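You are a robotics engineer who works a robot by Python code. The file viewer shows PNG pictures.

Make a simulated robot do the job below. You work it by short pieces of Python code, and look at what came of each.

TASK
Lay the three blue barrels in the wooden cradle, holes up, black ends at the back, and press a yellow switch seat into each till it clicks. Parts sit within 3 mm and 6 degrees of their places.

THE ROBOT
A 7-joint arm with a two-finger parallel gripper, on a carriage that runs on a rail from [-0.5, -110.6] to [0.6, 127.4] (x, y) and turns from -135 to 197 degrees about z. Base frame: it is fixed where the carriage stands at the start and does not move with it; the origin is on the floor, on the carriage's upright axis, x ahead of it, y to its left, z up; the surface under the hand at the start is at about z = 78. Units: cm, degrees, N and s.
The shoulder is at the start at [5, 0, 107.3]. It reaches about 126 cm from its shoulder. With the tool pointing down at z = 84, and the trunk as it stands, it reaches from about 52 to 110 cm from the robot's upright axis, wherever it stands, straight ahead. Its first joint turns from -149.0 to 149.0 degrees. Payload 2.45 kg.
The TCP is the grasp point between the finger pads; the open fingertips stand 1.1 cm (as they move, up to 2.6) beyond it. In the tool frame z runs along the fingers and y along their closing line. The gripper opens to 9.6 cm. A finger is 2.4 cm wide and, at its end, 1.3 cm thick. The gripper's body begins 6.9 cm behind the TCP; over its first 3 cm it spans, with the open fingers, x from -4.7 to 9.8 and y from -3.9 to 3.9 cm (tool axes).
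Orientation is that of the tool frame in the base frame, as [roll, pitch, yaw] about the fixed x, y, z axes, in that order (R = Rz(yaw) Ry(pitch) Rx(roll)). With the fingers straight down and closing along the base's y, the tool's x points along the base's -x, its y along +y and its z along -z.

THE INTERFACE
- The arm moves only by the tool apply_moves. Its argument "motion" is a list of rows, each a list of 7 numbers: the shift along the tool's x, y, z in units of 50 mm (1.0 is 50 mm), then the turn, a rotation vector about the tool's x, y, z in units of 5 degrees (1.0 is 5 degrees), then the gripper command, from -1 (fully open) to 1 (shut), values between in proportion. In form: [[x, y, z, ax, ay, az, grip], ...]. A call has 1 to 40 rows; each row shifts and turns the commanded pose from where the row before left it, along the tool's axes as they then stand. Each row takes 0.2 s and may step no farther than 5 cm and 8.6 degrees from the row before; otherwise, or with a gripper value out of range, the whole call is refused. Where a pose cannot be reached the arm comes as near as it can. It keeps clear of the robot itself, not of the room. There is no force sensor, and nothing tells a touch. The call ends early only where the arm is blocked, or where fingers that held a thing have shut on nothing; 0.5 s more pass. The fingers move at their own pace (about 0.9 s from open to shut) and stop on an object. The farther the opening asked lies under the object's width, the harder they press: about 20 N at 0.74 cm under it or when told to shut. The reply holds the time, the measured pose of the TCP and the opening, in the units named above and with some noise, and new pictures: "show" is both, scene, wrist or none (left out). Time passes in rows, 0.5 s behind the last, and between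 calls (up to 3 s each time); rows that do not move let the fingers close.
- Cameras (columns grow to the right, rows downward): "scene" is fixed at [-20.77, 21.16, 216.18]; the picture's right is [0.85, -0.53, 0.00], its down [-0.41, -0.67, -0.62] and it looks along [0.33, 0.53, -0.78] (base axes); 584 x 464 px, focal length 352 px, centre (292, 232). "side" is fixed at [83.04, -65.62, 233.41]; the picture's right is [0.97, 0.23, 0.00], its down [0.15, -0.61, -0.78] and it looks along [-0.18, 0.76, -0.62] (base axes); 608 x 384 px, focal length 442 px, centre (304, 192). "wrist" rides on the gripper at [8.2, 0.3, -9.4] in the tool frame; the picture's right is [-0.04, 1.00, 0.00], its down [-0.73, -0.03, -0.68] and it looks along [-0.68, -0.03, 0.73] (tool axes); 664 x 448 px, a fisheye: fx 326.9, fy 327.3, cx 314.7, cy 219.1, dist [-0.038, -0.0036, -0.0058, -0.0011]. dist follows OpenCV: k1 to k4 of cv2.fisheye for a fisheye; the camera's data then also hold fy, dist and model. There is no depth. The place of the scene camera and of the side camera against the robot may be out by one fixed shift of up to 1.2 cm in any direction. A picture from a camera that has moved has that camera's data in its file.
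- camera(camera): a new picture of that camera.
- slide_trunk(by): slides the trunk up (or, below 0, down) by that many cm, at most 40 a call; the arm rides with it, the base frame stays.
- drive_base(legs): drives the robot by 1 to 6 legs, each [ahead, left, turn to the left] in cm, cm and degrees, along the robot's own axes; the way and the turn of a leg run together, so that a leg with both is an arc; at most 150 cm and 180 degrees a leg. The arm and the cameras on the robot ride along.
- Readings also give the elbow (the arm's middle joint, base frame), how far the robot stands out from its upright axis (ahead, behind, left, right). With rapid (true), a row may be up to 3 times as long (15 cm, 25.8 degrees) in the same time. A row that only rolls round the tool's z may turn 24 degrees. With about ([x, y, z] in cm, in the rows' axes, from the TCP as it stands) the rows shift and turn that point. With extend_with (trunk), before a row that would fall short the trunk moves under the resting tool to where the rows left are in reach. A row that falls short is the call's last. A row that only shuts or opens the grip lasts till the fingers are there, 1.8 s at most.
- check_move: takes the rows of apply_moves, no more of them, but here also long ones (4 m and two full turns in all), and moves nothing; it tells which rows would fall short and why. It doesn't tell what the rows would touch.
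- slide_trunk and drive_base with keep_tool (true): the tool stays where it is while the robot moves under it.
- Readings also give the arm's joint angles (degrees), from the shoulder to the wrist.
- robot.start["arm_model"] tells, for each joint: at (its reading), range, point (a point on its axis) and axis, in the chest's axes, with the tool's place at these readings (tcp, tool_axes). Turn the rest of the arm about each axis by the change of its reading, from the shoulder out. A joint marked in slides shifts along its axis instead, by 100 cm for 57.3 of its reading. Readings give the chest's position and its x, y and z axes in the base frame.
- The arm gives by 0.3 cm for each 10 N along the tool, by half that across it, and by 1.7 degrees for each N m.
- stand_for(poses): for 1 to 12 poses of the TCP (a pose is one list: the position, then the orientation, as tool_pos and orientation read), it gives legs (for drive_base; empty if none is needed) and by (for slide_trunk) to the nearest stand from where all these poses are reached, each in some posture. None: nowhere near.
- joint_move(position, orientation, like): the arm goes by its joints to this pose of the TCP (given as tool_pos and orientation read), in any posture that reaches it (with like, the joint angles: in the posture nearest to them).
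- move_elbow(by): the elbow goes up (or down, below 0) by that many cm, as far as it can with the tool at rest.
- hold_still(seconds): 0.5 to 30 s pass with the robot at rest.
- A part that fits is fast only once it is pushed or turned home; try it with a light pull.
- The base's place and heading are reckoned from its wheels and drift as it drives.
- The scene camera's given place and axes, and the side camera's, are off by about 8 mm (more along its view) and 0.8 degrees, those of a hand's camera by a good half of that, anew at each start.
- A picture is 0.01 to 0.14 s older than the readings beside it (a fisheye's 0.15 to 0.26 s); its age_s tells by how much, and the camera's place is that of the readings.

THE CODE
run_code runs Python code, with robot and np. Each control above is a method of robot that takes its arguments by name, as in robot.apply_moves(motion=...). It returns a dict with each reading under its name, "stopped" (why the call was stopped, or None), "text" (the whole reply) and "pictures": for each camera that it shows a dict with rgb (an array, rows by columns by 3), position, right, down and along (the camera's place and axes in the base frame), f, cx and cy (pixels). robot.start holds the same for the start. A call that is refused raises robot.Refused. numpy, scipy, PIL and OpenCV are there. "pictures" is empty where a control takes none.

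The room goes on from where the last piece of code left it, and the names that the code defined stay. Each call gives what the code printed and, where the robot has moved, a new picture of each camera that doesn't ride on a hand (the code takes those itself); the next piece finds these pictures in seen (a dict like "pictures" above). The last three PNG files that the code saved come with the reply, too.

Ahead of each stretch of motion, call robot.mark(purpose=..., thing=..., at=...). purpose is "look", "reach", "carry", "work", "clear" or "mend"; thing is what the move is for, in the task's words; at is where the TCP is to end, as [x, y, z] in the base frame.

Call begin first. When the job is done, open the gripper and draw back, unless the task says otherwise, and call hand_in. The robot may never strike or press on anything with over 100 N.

Request:
begin()

```text
The code runs in /workdir/runs/start0.
time: 0.0
tool_pos: [64.83, 39.7, 105.86]
orientation: [-180.0, 0.0, 180.0]
finger_gap: 9.58
joint angles: [-33.6, 105.7, 6.7, 9.7, 0.0, -105.7, 33.6]
elbow: [56.99, 34.9, 124.87]
trunk travel left (down, up): [-57.8, 13.2]
robot x, y, heading: [-0.04, -0.2, -0.3]
stands out: [70.0, 21.8, 148.5, 131.6]
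chest position: [0.03, 0.05, 107.33]
chest axes: [[1.0, 0.0, 0.0], [0.0, 1.0, 0.0], [0.0, 0.0, 1.0]]
at 0 s; pictures: scene, side
```

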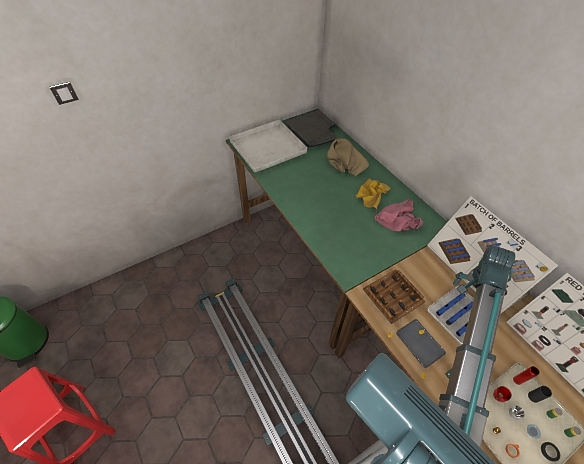

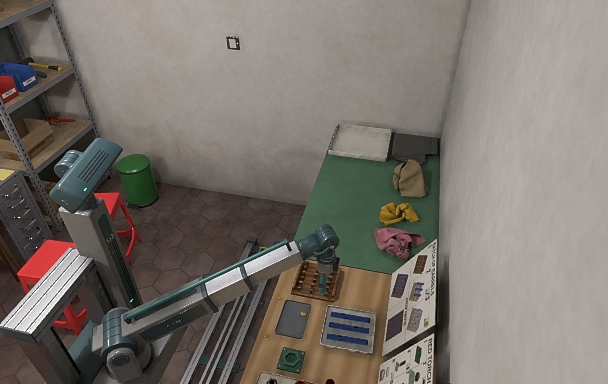

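```python
import cv2, json
from PIL import Image
print({k:v for k,v in robot.start.items() if k not in('pictures',)})
P={}
for c in ['scene','side','wrist']:
    r=robot.camera(camera=c)
    P[c]=r['pictures'][c]
    print(c,{k:v for k,v in P[c].items() if k!='rgb'})
def save(name,img,box=None,s=1):
    if box is not None:
        x0,y0,x1,y1=box; img=img[y0:y1,x0:x1]
    if s!=1: img=cv2.resize(img,None,fx=s,fy=s,interpolation=cv2.INTER_CUBIC)
    Image.fromarray(np.ascontiguousarray(img).astype(np.uint8)).save(name)
save('a.png',P['scene']['rgb'],(344,180,584,420),4)
save('b.png',P['side']['rgb'],(240,220,450,384),5)
save('c.png',P['wrist']['rgb'],None,2)
```

```text
{'stopped': None, 'text': 'time: 0.0\ntool_pos: [64.83, 39.7, 105.86]\norientation: [-180.0, 0.0, 180.0]\nfinger_gap: 9.58\njoint angles: [-33.6, 105.7, 6.7, 9.7, 0.0, -105.7, 33.6]\nelbow: [56.99, 34.9, 124.87]\ntrunk travel left (down, up): [-57.8, 13.2]\nrobot x, y, heading: [-0.04, -0.2, -0.3]\nstands out: [70.0, 21.8, 148.5, 131.6]\nchest position: [0.03, 0.05, 107.33]\nchest axes: [[1.0, 0.0, 0.0], [0.0, 1.0, 0.0], [0.0, 0.0, 1.0]]', 'time': 0.0, 'tool_pos': [64.83, 39.7, 105.86], 'orientation': [-180.0, 0.0, 180.0], 'finger_gap': 9.58, 'joint angles': [-33.6, 105.7, 6.7, 9.7, 0.0, -105.7, 33.6], 'elbow': [56.99, 34.9, 124.87], 'trunk travel left (down, up)': [-57.8, 13.2], 'robot x, y, heading': [-0.04, -0.2, -0.3], 'stands out': [70.0, 21.8, 148.5, 131.6], 'chest position': [0.03, 0.05, 107.33], 'chest axes': [[1.0, 0.0, 0.0], [0.0, 1.0, 0.0], [0.0, 0.0, 1.0]], 'arm_model': {'at': [-33.6, 105.67, 6.71, 9.71, 0.0, -105.67, 33.6], 'range': [[-147.0, 147.0], [38.0, 138.0], [0.0, 17.0], [0.0, 17.0], [-164.0, 164.0], [-115.0, 115.0], [-172.0, 172.0]], 'point': [[5.0, 0.0, -13.0], [5.0, 0.0, 0.0], [41.66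, 24.36, 12.35], [56.86, 34.46, 17.47], [56.86, 34.46, 17.47], [64.88, 39.79, 20.17], [64.88, 39.79, 13.67]], 'axis': [[0.0, 0.0, -1.0], [0.5534, -0.8329, 0.0], [0.8019, 0.5329, 0.2701], [0.8019, 0.5329, 0.2701], [0.8019, 0.5329, 0.2701], [0.5534, -0.8329, 0.0001], [0.0001, 0.0, -1.0]], 'slides': [False, False, True, True, False, False, False], 'tcp': [64.88, 39.79, -1.49], 'tool_axes': [[-1.0, 0.0, -0.0001], [0.0, 1.0, 0.0], [0.0001, 0.0, -1.0]]}}
scene {'position': array([-20.77,  21.16, 216.18]), 'right': array([ 0.8511, -0.525 ,  0.    ]), 'down': array([-0.4116, -0.6673, -0.6207]), 'along': array([ 0.3259,  0.5283, -0.784 ]), 'f': 352.4, 'cx': 292.0, 'cy': 232.0, 'age_s': 0.085}
side {'position': array([ 83.04, -65.62, 233.41]), 'right': array([0.9727, 0.2321, 0.    ]), 'down': array([ 0.1451, -0.6079, -0.7807]), 'along': array([-0.1812,  0.7593, -0.625 ]), 'f': 441.7, 'cx': 304.0, 'cy': 192.0, 'age_s': 0.104}
wrist {'position': array([ 56.82,  39.89, 115.31]), 'right': array([ 0.0396,  0.9992, -0.0019]), 'down': array([ 0.7329, -0.0278,  0.6797]), 'along': array([ 0.6792, -0.0283, -0.7334]), 'f': 326.9, 'cx': 314.7, 'cy': 219.1, 'fy': 327.3, 'dist': array([-0.038 , -0.0036, -0.0058, -0.0011]), 'model': 'fisheye', 'age_s': 0.214}
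at 0 s; pictures: a.png, b.png, c.png
```

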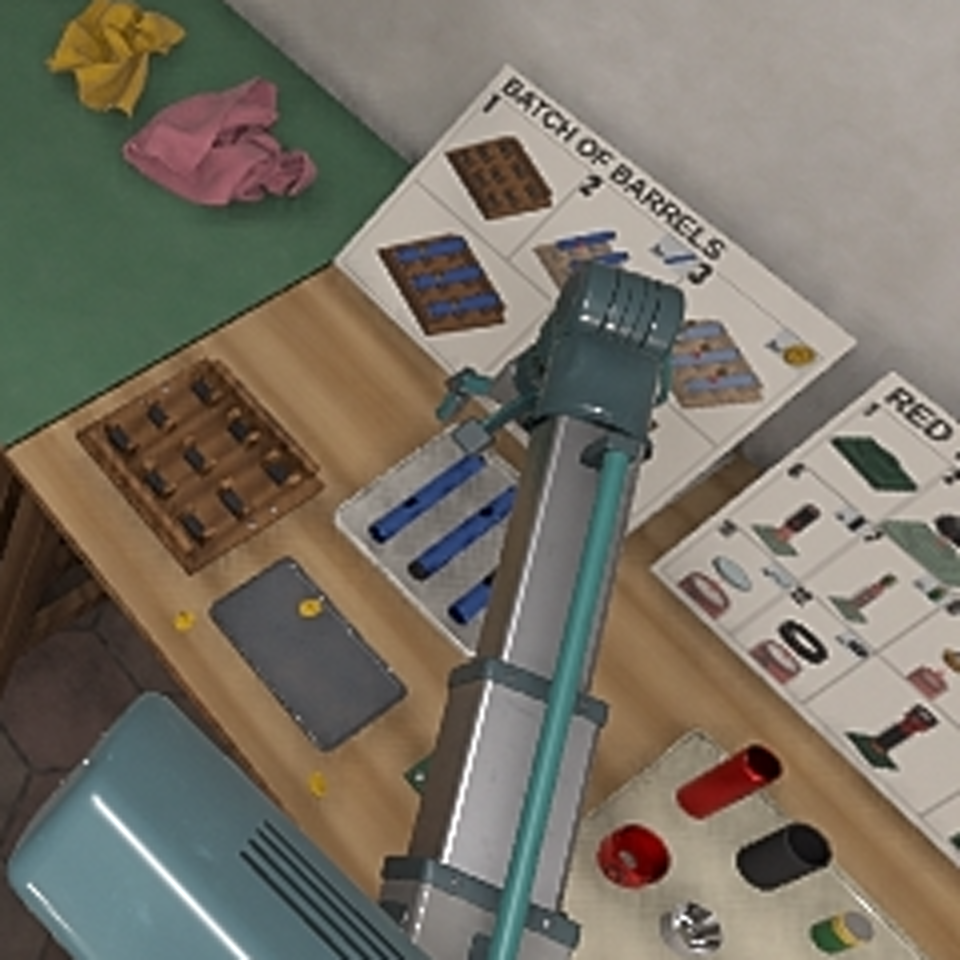

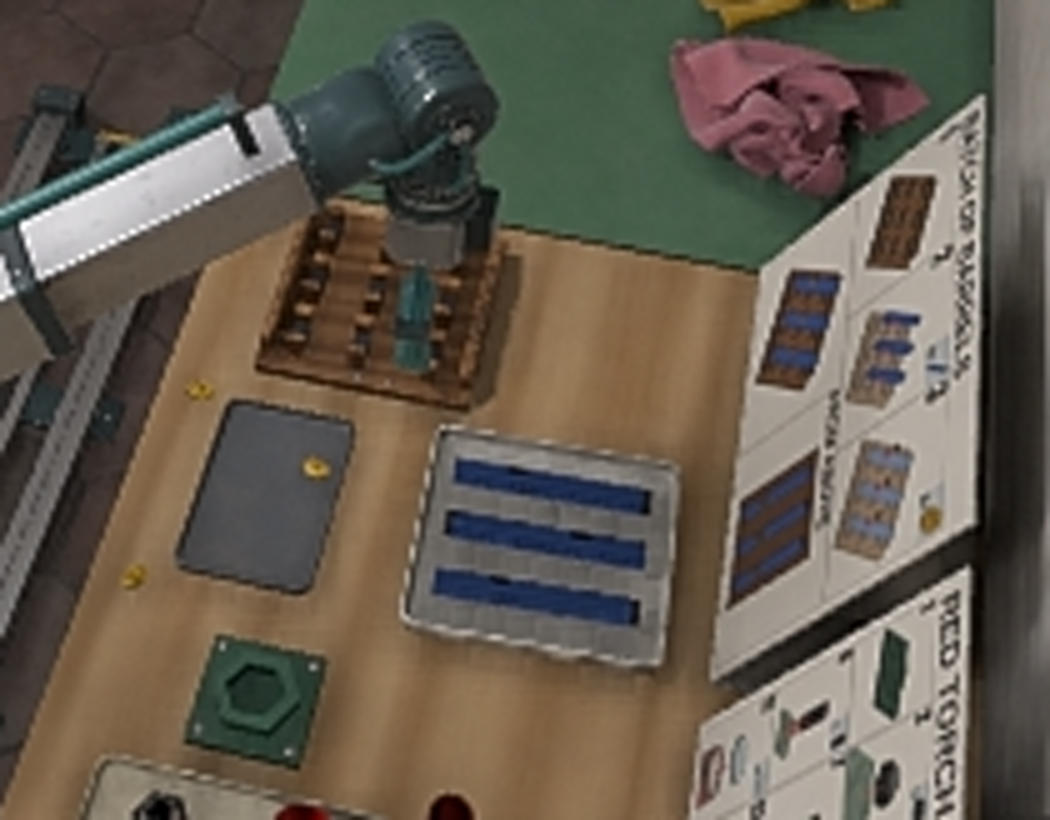

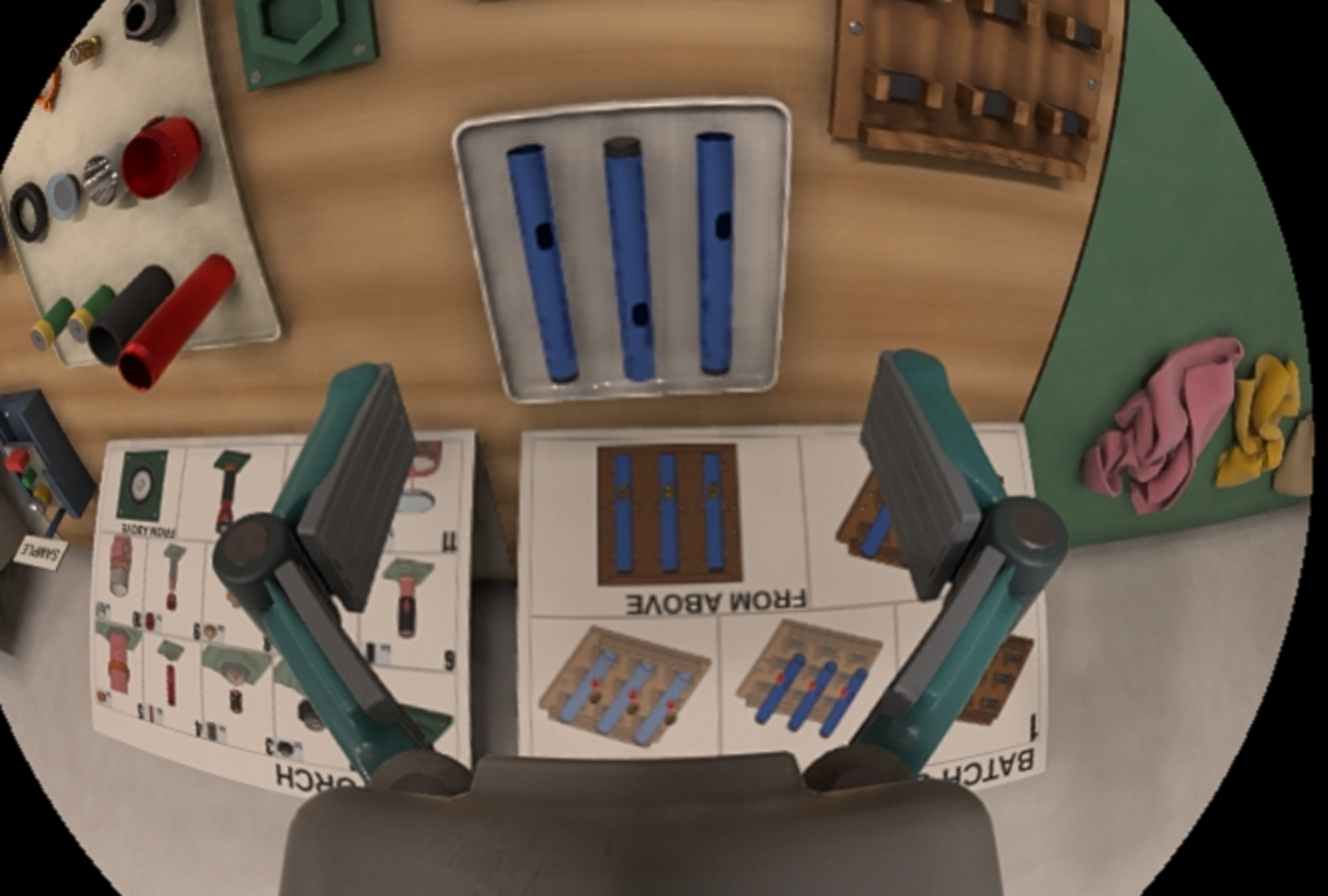

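```python
def grab(c,n=4):
    ims=[];
    for i in range(n):
        p=robot.camera(camera=c)['pictures'][c]; ims.append(p['rgb'].astype(np.float32))
    p=dict(p); p['rgb']=np.clip(np.mean(ims,0)+.5,0,255).astype(np.uint8); return p
W0=grab('wrist',8); S0=grab('scene',8); D0=grab('side',8)
save('a.png',W0['rgb'][::-1,::-1],(120,50,420,250),4.5)
save('b.png',W0['rgb'],(210,30,420,215),6)
save('c.png',W0['rgb'],(400,0,580,110),7)
```

```text
at 0 s; pictures: a.png, b.png, c.png
```

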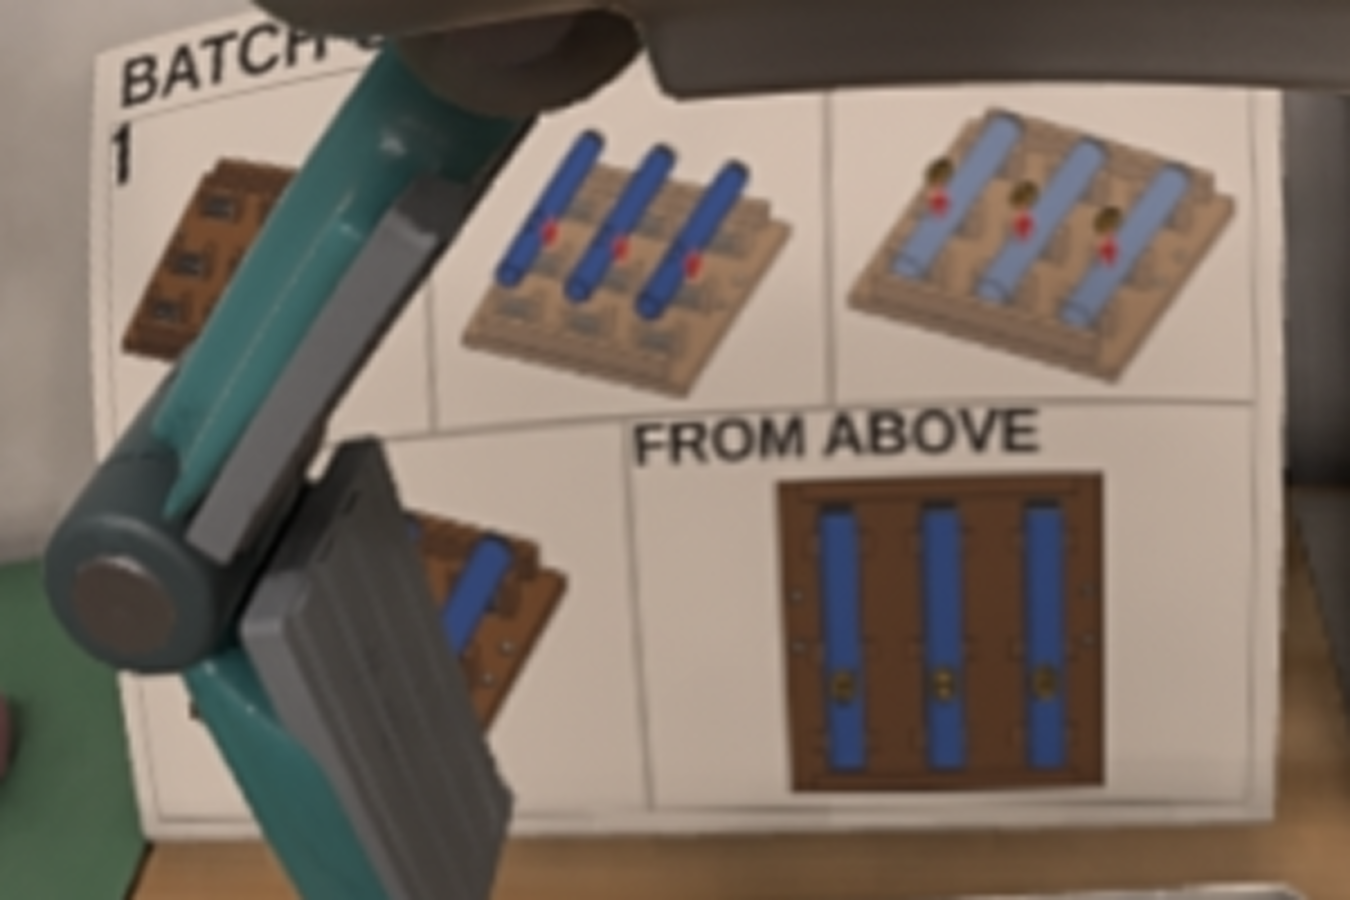

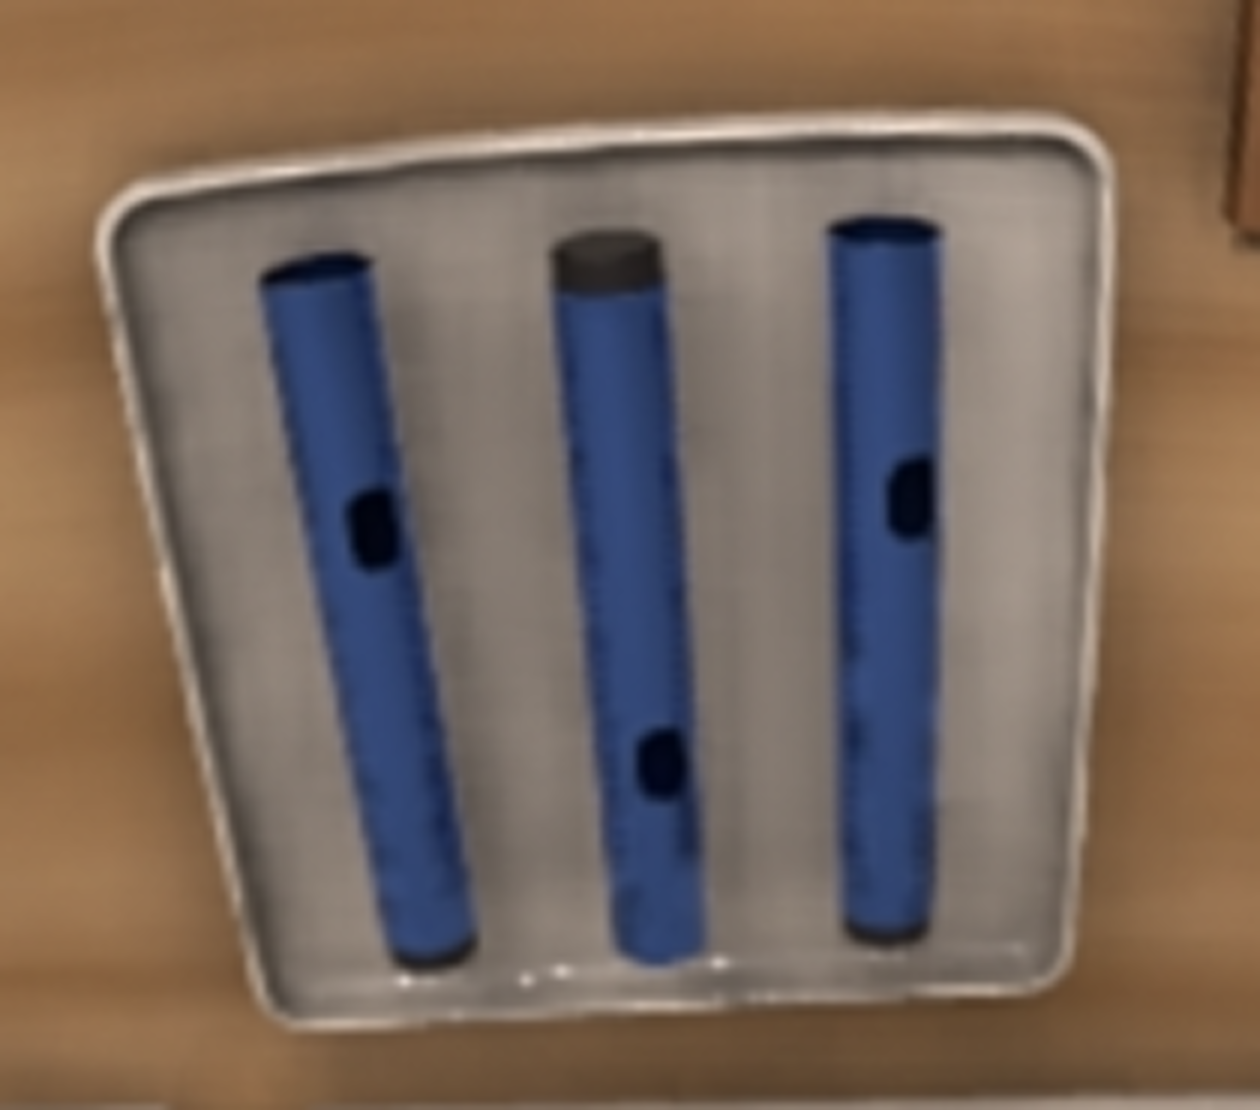

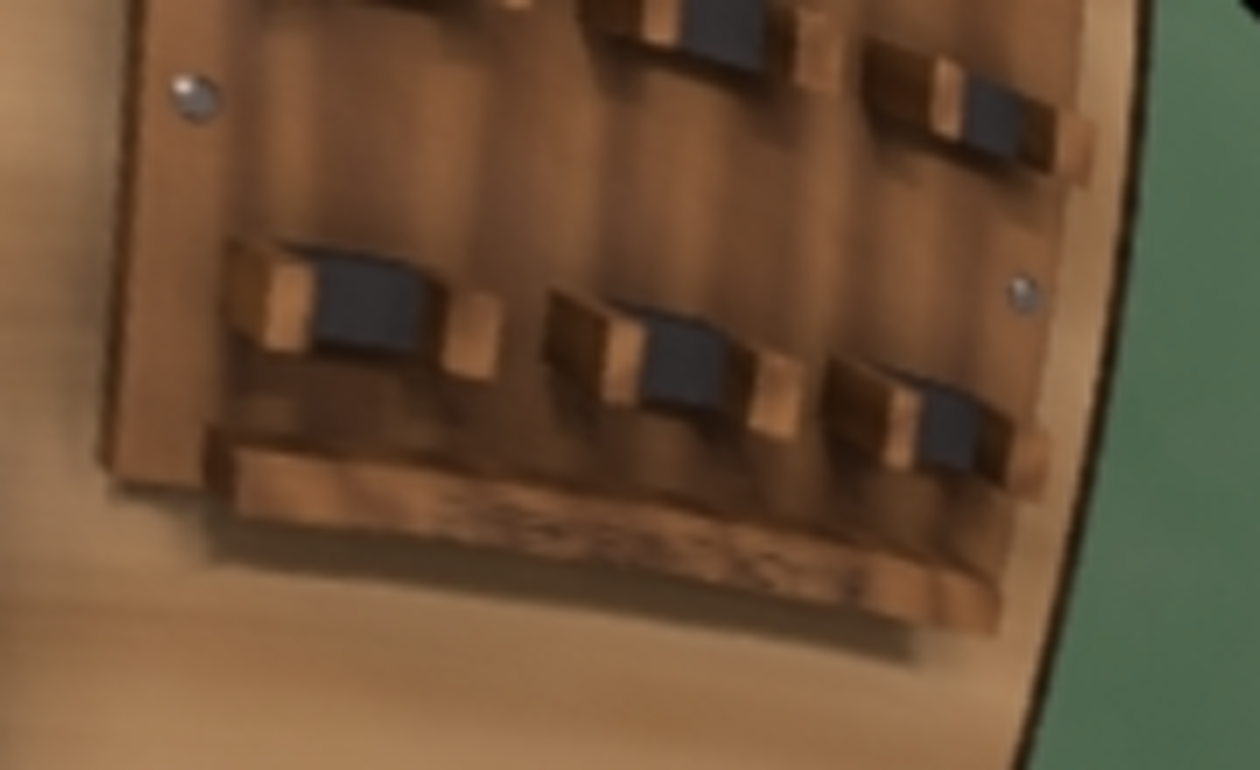

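```python
from scipy.spatial.transform import Rotation as Rot
from scipy.optimize import least_squares
def camR(p):
    R=np.array([p['right'],p['down'],p['along']],float)
    U,_,Vt=np.linalg.svd(R); return U@Vt
def proj(p,X):
    X=np.asarray(X,float); q=(X-np.array(p['position']))@camR(p).T
    if p.get('model')=='fisheye':
        r=np.hypot(q[...,0],q[...,1]); th=np.arctan2(r,q[...,2]); k=p['dist']
        td=th*(1+k[0]*th**2+k[1]*th**4+k[2]*th**6+k[3]*th**8); s=td/np.maximum(r,1e-9)
        return np.stack([p['cx']+p['f']*q[...,0]*s,p['cy']+p['fy']*q[...,1]*s],-1)
    return np.stack([p['cx']+p['f']*q[...,0]/q[...,2],p['cy']+p['f']*q[...,1]/q[...,2]],-1)
def ray(p,uv):
    uv=np.asarray(uv,float)
    if p.get('model')=='fisheye':
        a=(uv[...,0]-p['cx'])/p['f']; b=(uv[...,1]-p['cy'])/p['fy']; td=np.hypot(a,b); th=td.copy(); k=p['dist']
        for i in range(25): th=td/(1+k[0]*th**2+k[1]*th**4+k[2]*th**6+k[3]*th**8)
        s=np.sin(th)/np.maximum(td,1e-9); d=np.stack([a*s,b*s,np.cos(th)],-1)
    else:
        d=np.stack([(uv[...,0]-p['cx'])/p['f'],(uv[...,1]-p['cy'])/p['f'],np.ones(uv.shape[:-1])],-1); d/=np.linalg.norm(d,axis=-1,keepdims=True)
    return d@camR(p)
def onz(p,uv,z):
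    d=ray(p,uv); o=np.array(p['position']); t=(z-o[2])/d[...,2]; return o+d*t[...,None]
def tri(obs):
    A=np.zeros((3,3));b=np.zeros(3)
    for p,uv in obs:
        d=ray(p,uv);M=np.eye(3)-np.outer(d,d);A+=M;b+=M@np.array(p['position'])
    X=np.linalg.solve(A,b); return X,[np.round(proj(p,X)-uv,2) for p,uv in obs]
def ortho(p,x0,x1,y0,y1,z,s=30,grid=5):
    # up = +x, left = +y
    xs=np.arange(x1,x0,-1/s); ys=np.arange(y1,y0,-1/s)
    Y,X=np.meshgrid(ys,xs); uv=proj(p,np.stack([X,Y,np.full_like(X,z)],-1)).astype(np.float32)
    im=cv2.remap(p['rgb'],uv[...,0],uv[...,1],cv2.INTER_CUBIC)
    if grid:
        for x in np.arange(np.ceil(x0/grid)*grid,x1,grid):
            r=int((x1-x)*s); cv2.line(im,(0,r),(12,r),(0,255,0),1); cv2.putText(im,'%g'%x,(14,r+4),0,.45,(0,255,0),1)
            for y in np.arange(np.ceil(y0/grid)*grid,y1,grid):
                cv2.circle(im,(int((y1-y)*s),r),1,(0,255,0),-1)
        for y in np.arange(np.ceil(y0/grid)*grid,y1,grid):
            c=int((y1-y)*s); cv2.line(im,(c,0),(c,12),(0,255,0),1); cv2.putText(im,'%g'%y,(c-8,26),0,.45,(0,255,0),1)
    return im
save('a.png',ortho(S0,35,90,15,80,78,18))
save('b.png',ortho(D0,35,90,15,80,78,18))
save('c.png',ortho(W0,35,90,15,80,78,18))
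```

```text
at 0 s; pictures: a.png, b.png, c.png
```

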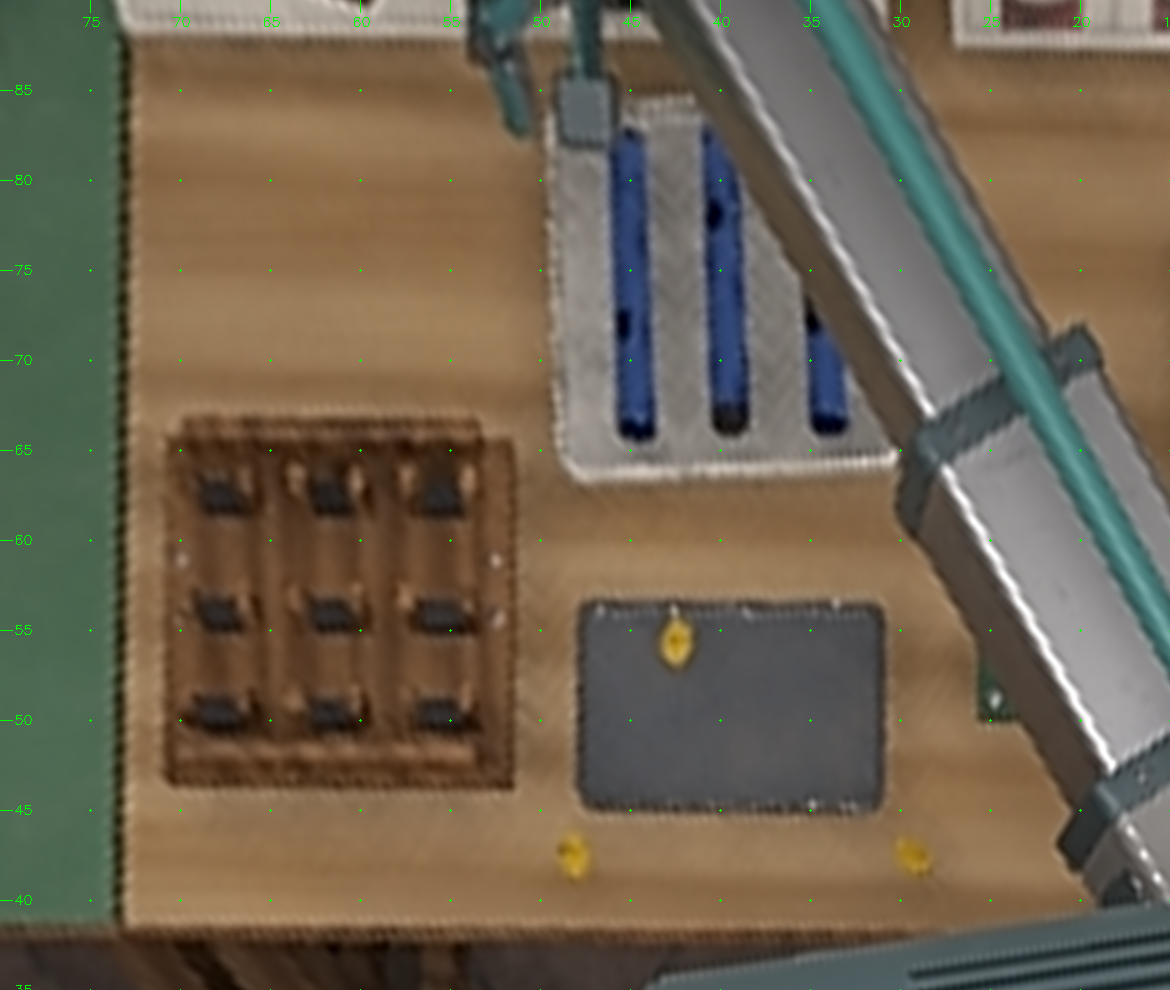

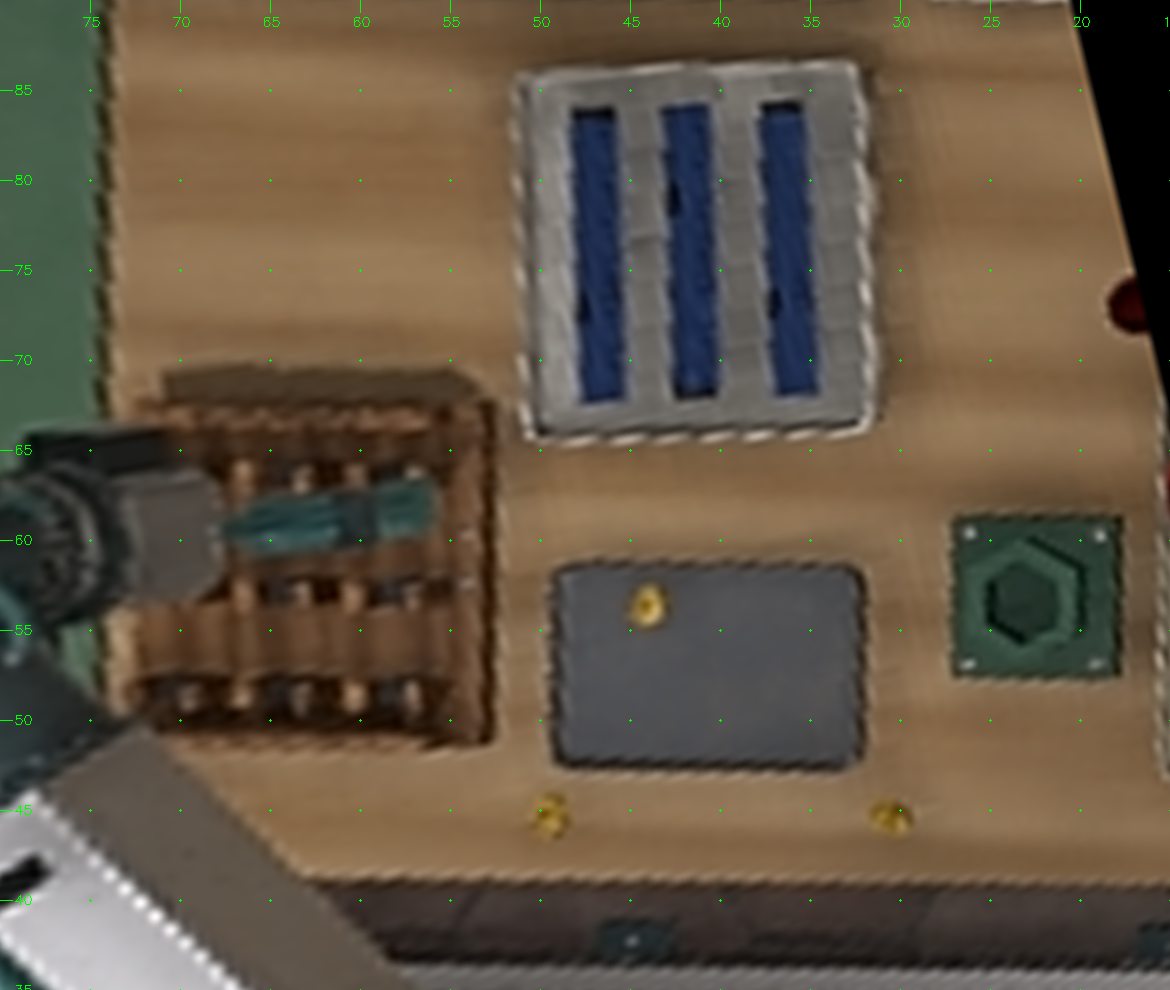

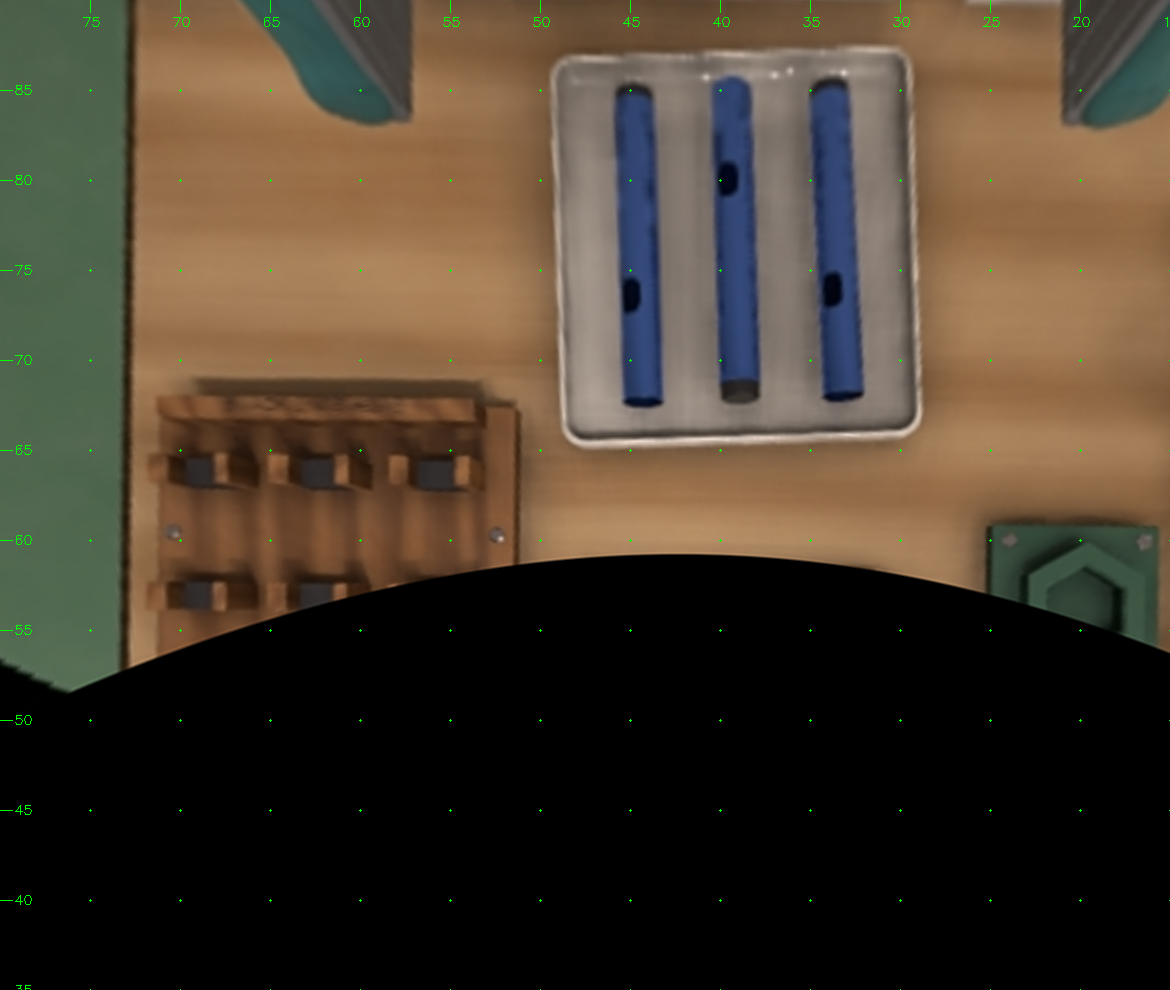

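```python
np.set_printoptions(precision=3,suppress=True,linewidth=150)
for i in range(6):
    r=robot.camera(camera='wrist'); p=r['pictures']['wrist']
    print(p['position'],p['along'],p['right'],p['rgb'][100,100],{k:v for k,v in r.items() if k not in('pictures','text')})
print(r['text'])
print([a for a in dir(robot) if not a.startswith('_')])
```

```text
[ 56.82  39.89 115.31] [ 0.679 -0.028 -0.733] [ 0.04   0.999 -0.002] [111  96  77] {'stopped': None, 'taken': ''}
[ 56.82  39.89 115.31] [ 0.679 -0.028 -0.733] [ 0.04   0.999 -0.002] [125 108  87] {'stopped': None, 'taken': ''}
[ 56.82  39.89 115.31] [ 0.679 -0.028 -0.733] [ 0.04   0.999 -0.002] [115 100  80] {'stopped': None, 'taken': ''}
[ 56.82  39.89 115.31] [ 0.679 -0.028 -0.733] [ 0.04   0.999 -0.002] [121 104  85] {'stopped': None, 'taken': ''}
[ 56.82  39.89 115.31] [ 0.679 -0.028 -0.733] [ 0.04   0.999 -0.002] [116 100  81] {'stopped': None, 'taken': ''}
[ 56.82  39.89 115.31] [ 0.679 -0.028 -0.733] [ 0.04   0.999 -0.002] [104  89  72] {'stopped': None, 'taken': ''}
taken
['Refused', 'start']
at 0 s; pictures: none, as the robot has not moved
```

```python
from scipy.ndimage import map_coordinates, gaussian_filter
def edge_search(ch,uv,n,w=3.0,sign=1):
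    # strongest gradient along n; sign=+1: ch rises along n
    ts=np.arange(-w-1,w+1.01,.1)
    pts=uv[:,None,:]+ts[None,:,None]*n[:,None,:]
    v=map_coordinates(ch,[pts[...,1],pts[...,0]],order=3,mode='nearest')
    g=(v[:,10:]-v[:,:-10]); g=g*sign if sign else np.abs(g); tt=ts[5:-5]
    i=g.argmax(1); t=tt[i]
    return uv+t[:,None]*n, g.max(1)
def bframe(b):
    # axis a points to the black end; up = hole direction
    R=Rot.from_euler('ZYX',[b['yaw'],b.get('pitch',0),-b['roll']],degrees=True).as_matrix()
    return np.array([b['x'],b['y'],b['z']]),R
def sil(b,p,ss,side):
    c,R=bframe(b);a=R[:,0];o=np.array(p['position'])-c;o=o-a*(o@a);D=np.linalg.norm(o);e1=o/D;e2=np.cross(a,e1)
    ca=b['R']/D;nn=ca*e1+side*np.sqrt(1-ca*ca)*e2
    X=c+np.outer(ss,a)+b['R']*nn
    return X,X+.05*nn,X+.05*a
def hole(b,n=40):
    c,R=bframe(b);t=(np.arange(n)+.5)*2*np.pi/n
    hl,hw=b['hl'],b['hw'];r=min(b.get('hr',hw),hw)
    u=np.sign(np.cos(t))*(hl-r)+r*np.cos(t);v=np.sign(np.sin(t))*(hw-r)+r*np.sin(t);nu=np.cos(t);nv=np.sin(t)
    k=np.linspace(-.8,.8,5)*(hl-r)
    u=np.r_[u,k,k];v=np.r_[v,k*0+hw,k*0-hw];nu=np.r_[nu,k*0,k*0];nv=np.r_[nv,k*0+1,k*0-1]
    f=lambda u,v:c+np.stack([b['hx']+u,v,np.sqrt(np.maximum(b['R']**2-v**2,0))],-1)@R.T
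    return f(u,v),f(u+.02*nu,v+.02*nv),f(u-.02*nv,v+.02*nu)
def ring(b,p,s,sg,span=55,n=15):
    c,R=bframe(b);a=R[:,0];o=np.array(p['position'])-c;o=o-a*(o@a);e1=o/np.linalg.norm(o);e2=np.cross(a,e1)
    t=np.radians(np.linspace(-span,span,n));f=lambda t:c+s*a+b['R']*(np.outer(np.cos(t),e1)+np.outer(np.sin(t),e2))
    return f(t),f(t)+.05*sg*a,f(t+.02)
def uvn(p,tr):
    u=proj(p,tr[0]);o=proj(p,tr[1])-u;t=proj(p,tr[2])-u
    n=np.stack([-t[:,1],t[:,0]],-1);n/=np.linalg.norm(n,axis=1,keepdims=True);n*=np.sign((n*o).sum(1))[:,None]
    return u,n
def chans(p):
    im=p['rgb'].astype(float);return {'lum':im@[.3,.59,.11],'b':im[...,2],'r':im[...,0],'br':im[...,2]-im[...,0]}
def fit_curves(b,free,curves,its=(4,2,1.2),thr=4,verbose=True):
    # curves: list of (pic, fn(b)->triple, channel, sign)
    b=dict(b)
    for w in its:
        obs=[]
        for p,fn,ch,sg in curves:
            u,n=uvn(p,fn(b));e,g=edge_search(chans(p)[ch] if isinstance(ch,str) else ch,u,n,w,sg)
            H,Wd=p['rgb'].shape[:2]
            ok=(g>thr)&(u[:,0]>3)&(u[:,1]>3)&(u[:,0]<Wd-3)&(u[:,1]<H-3);obs.append((p,fn,e,n,ok))
        def res(v):
            bb=dict(b);bb.update(zip(free,v))
            return np.concatenate([((proj(p,fn(bb)[0])-e)*n).sum(1)[ok] for p,fn,e,n,ok in obs])
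        s=least_squares(res,[b[k] for k in free],loss='soft_l1',f_scale=.3);b.update(zip(free,s.x))
    if verbose: print({k:round(float(v),3) for k,v in b.items()},'mad',np.round(np.median(np.abs(s.fun)),2),len(s.fun))
    return b,obs
def overlay(p,sets,box,s):
    x0,y0,x1,y1=box;im=cv2.resize(p['rgb'][y0:y1,x0:x1],None,fx=s,fy=s,interpolation=cv2.INTER_CUBIC)
    for uv,col in sets:
        for q in np.reshape(uv,(-1,2)):
            if np.all(np.isfinite(q)): cv2.circle(im,(int(round((q[0]-x0+.5)*s-.5)),int(round((q[1]-y0+.5)*s-.5))),1,col,-1)
    return im
base=dict(z=79.25,R=1.03,L=16.3,hx=-2.9,hl=.9,hw=.5,pitch=0)
B={'A':dict(base,x=75.6,y=44.4,yaw=2,roll=18),'B':dict(base,x=75.8,y=39.15,yaw=182,roll=-20),'C':dict(base,x=75.9,y=33.75,yaw=2,roll=28)}
sets=[]
for k in B:
    ss=np.linspace(-7,6.5,30)
    cv=[(W0,lambda b:sil(b,W0,ss,1),'lum',1),(W0,lambda b:sil(b,W0,ss,-1),'lum',1),(W0,hole,'lum',1)]
    if k!='B': cv+=[(W0,lambda b:ring(b,W0,-b['L']/2,-1),'lum',-1),(W0,lambda b:ring(b,W0,b['L']/2,1),'lum',1)]
    else: cv+=[(W0,lambda b:ring(b,W0,-b['L']/2,-1),'lum',1)]
    B[k],obs=fit_curves(B[k],['x','y','yaw','R','roll','hx','hl','hw']+(['L'] if k!='B' else []),cv)
    for p,fn,e,n,ok in obs: sets+=[(proj(p,fn(B[k])[0]),(0,255,0))]
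save('a.png',overlay(W0,sets,(240,55,385,200),8))
```

```text
{'z': 79.25, 'R': 1.066, 'L': 16.379, 'hx': -2.809, 'hl': 0.9, 'hw': 0.584, 'pitch': 0.0, 'x': 75.459, 'y': 44.376, 'yaw': 1.495, 'roll': 25.913} mad 0.11 140
{'z': 79.25, 'R': 1.087, 'L': 16.3, 'hx': -2.884, 'hl': 0.901, 'hw': 0.617, 'pitch': 0.0, 'x': 75.821, 'y': 39.171, 'yaw': 181.702, 'roll': -24.396} mad 0.2 125
{'z': 79.25, 'R': 1.056, 'L': 16.436, 'hx': -2.83, 'hl': 0.892, 'hw': 0.542, 'pitch': 0.0, 'x': 75.801, 'y': 33.752, 'yaw': 2.693, 'roll': 31.986} mad 0.2 140
at 0 s; pictures: a.png
```

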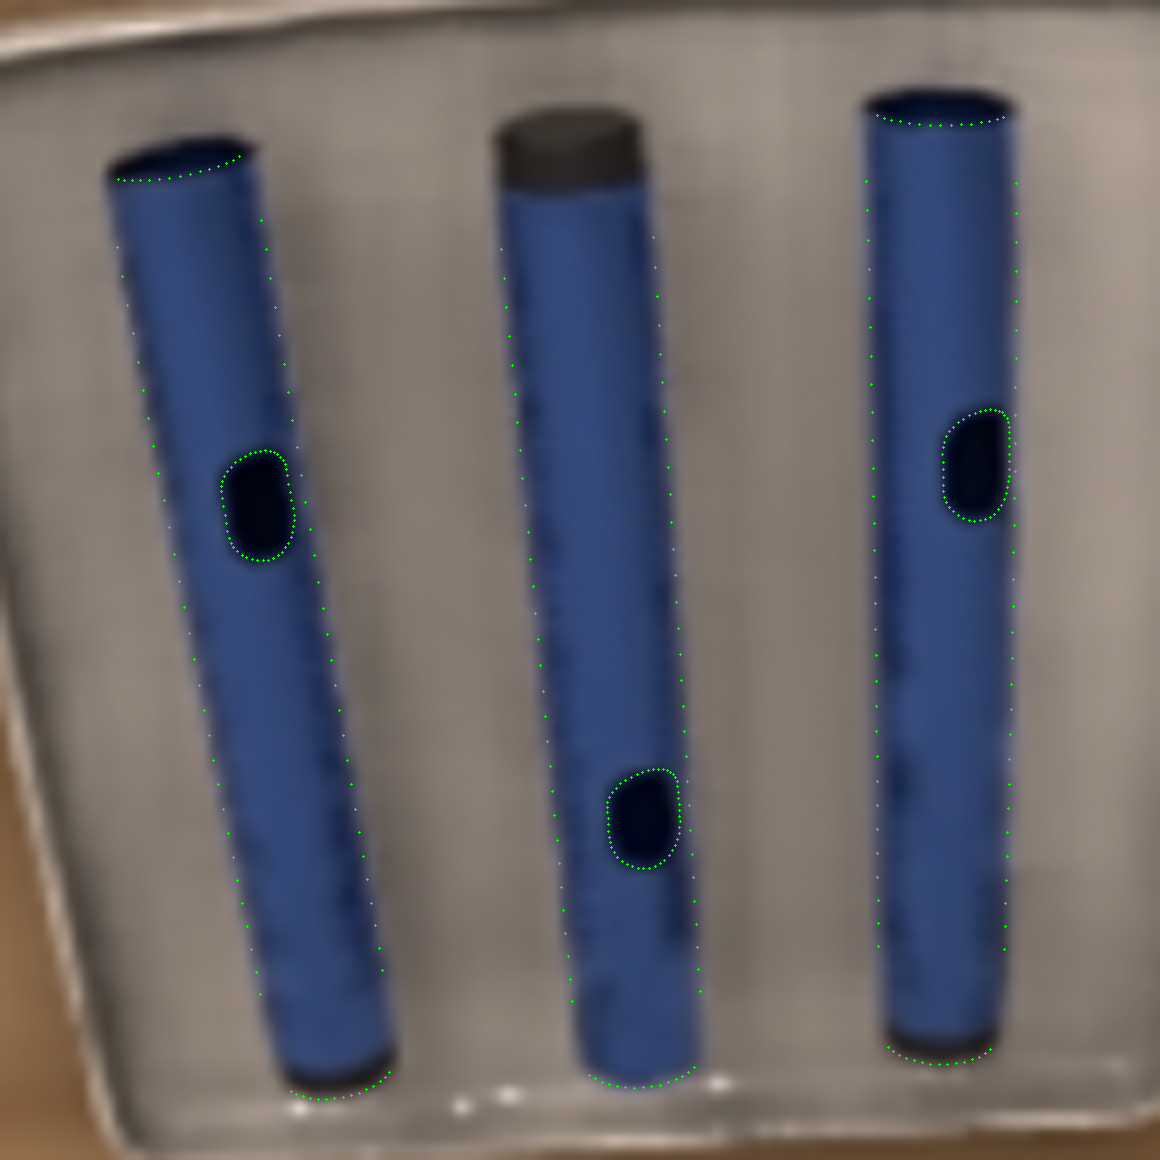

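```python
from scipy.spatial.transform import Slerp
R0=np.diag([-1.,1,-1])
def Rt(yaw=0,lean=0,pitch=0): return Rot.from_euler('ZYX',[yaw,pitch,-lean],degrees=True).as_matrix()@R0
def Rm(r): return Rot.from_euler('xyz',r['orientation'],degrees=True).as_matrix()
def ang(R):
    e=Rot.from_matrix(R@R0).as_euler('ZYX',degrees=True); return np.array([e[0],-e[2],e[1]])
G=lambda gap: float(np.clip(1-2*gap/9.6,-1,1))
CMD=dict(p=np.array([64.88,39.79,105.84]),a=np.zeros(3),g=-1.0)
LOG=[]
def plan(way,gap=None,v=3.5,w=6.5,wz=None,blend=3.0,gwin=(0,.8),nmin=2):
    # way: list of (pos, (yaw,lean,pitch)); smooth path with rounded corners and eased speed
    Q=np.array([np.r_[CMD['p'],CMD['a']]]+[np.r_[p,a] for p,a in way],float)
    sc=np.array([1/v]*3+[1/(wz or w),1/w,1/w])
    dist=lambda d:np.maximum(np.linalg.norm(d[...,:3]*sc[:3],axis=-1),np.linalg.norm(d[...,3:]*sc[3:],axis=-1))
    pts=[Q[0]]
    for i in range(1,len(Q)-1):
        l0=np.linalg.norm((Q[i]-Q[i-1])[:3]);l1=np.linalg.norm((Q[i+1]-Q[i])[:3])
        A=Q[i]+(Q[i-1]-Q[i])*min(.5,blend/max(l0,1e-6));C=Q[i]+(Q[i+1]-Q[i])*min(.5,blend/max(l1,1e-6))
        for t in np.linspace(0,1,15): pts.append((1-t)**2*A+2*t*(1-t)*Q[i]+t*t*C)
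    pts.append(Q[-1]);pts=np.array(pts)
    s=np.r_[0,np.cumsum(dist(np.diff(pts,axis=0))+1e-9)]
    n=max(nmin,int(np.ceil(s[-1]+1.8)))
    sp=np.minimum(1,np.minimum(np.arange(n)+1,n-np.arange(n))/2.7);u=np.cumsum(sp)/sp.sum()
    T=np.stack([np.interp(u*s[-1],s,pts[:,j]) for j in range(6)],-1)
    g1=CMD['g'] if gap is None else G(gap)
    rows=[];p=CMD['p'];R=Rt(*CMD['a'])
    for i,q in enumerate(T):
        R2=Rt(*q[3:]);f=np.clip(((i+1)/n-gwin[0])/(gwin[1]-gwin[0]),0,1)
        rows.append([float(x) for x in np.r_[R.T@(q[:3]-p)/5,Rot.from_matrix(R.T@R2).as_rotvec(degrees=True)/5,CMD['g']+(g1-CMD['g'])*f]])
        p=q[:3];R=R2
    return rows,dict(p=Q[-1,:3].copy(),a=Q[-1,3:].copy(),g=g1)
def report(r):
    print('t',r['time'],'pos',r['tool_pos'],'d',np.array(r['tool_pos'])-CMD['p'],'ang',ang(Rm(r)),'cmd',CMD['a'],'gap',r['finger_gap'],'stopped',r['stopped'],'J',r['joint angles'],'chest',r['chest position'])
def run(rows,new):
    global last
    last=robot.apply_moves(motion=rows);CMD.update(new);LOG.append((dict(CMD),last));report(last);return last
def go(way,**k): return run(*plan(way,**k))
def grip(gap,n=1):
    return run([[0,0,0,0,0,0,G(gap)]]*n,dict(g=G(gap)))
V={}
def look(name,n=8):
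    p=grab('wrist',n);p['cmd']={k:np.copy(v) for k,v in CMD.items()};p['read']={k:v for k,v in last.items() if k!='pictures'};V[name]=p
    R=Rt(*CMD['a']);print(name,'cam in cmd tool',R.T@(p['position']-CMD['p']),R.T@p['right'],R.T@p['along']);return p
W0['cmd']={k:np.copy(v) for k,v in CMD.items()};W0['read']=robot.start;V['0']=W0
def barrel_grasp(b,lean,off=3.2,depth=2.1):
    c,R=bframe(b);a=np.array([b['yaw'],lean,0.]);return c+off*R[:,0]-depth*Rt(*a)[:,2],a
pg,ag=barrel_grasp(B['A'],8)
pre=pg-7*Rt(*ag)[:,2]
rows,new=plan([(pre,ag)],gap=3.8)
print(pg,pre,len(rows),robot.check_move(motion=rows)['text'])
robot.mark(purpose='reach',thing='blue barrel (left one in the tray)',at=[float(x) for x in pg])
run(rows,new)
W1=look('1');save('a.png',W1['rgb'],None,2)
```

```text
[78.65  44.752 81.33 ] [78.625 45.726 88.261] 9 every row is in reach
t 2.4 pos [78.74, 45.87, 88.17] d [ 0.115  0.144 -0.091] ang [1.5 8.  0. ] cmd [1.495 8.    0.   ] gap 3.75 stopped None J [-33.6, 91.5, 10.7, 13.6, -6.8, -95.7, 31.6] chest [0.03, 0.05, 107.33]
1 cam in cmd tool [ 8.229  0.19  -9.275] [-0.04   0.999  0.001] [-0.677 -0.029  0.735]
at 2 s; pictures: scene, side, a.png
```

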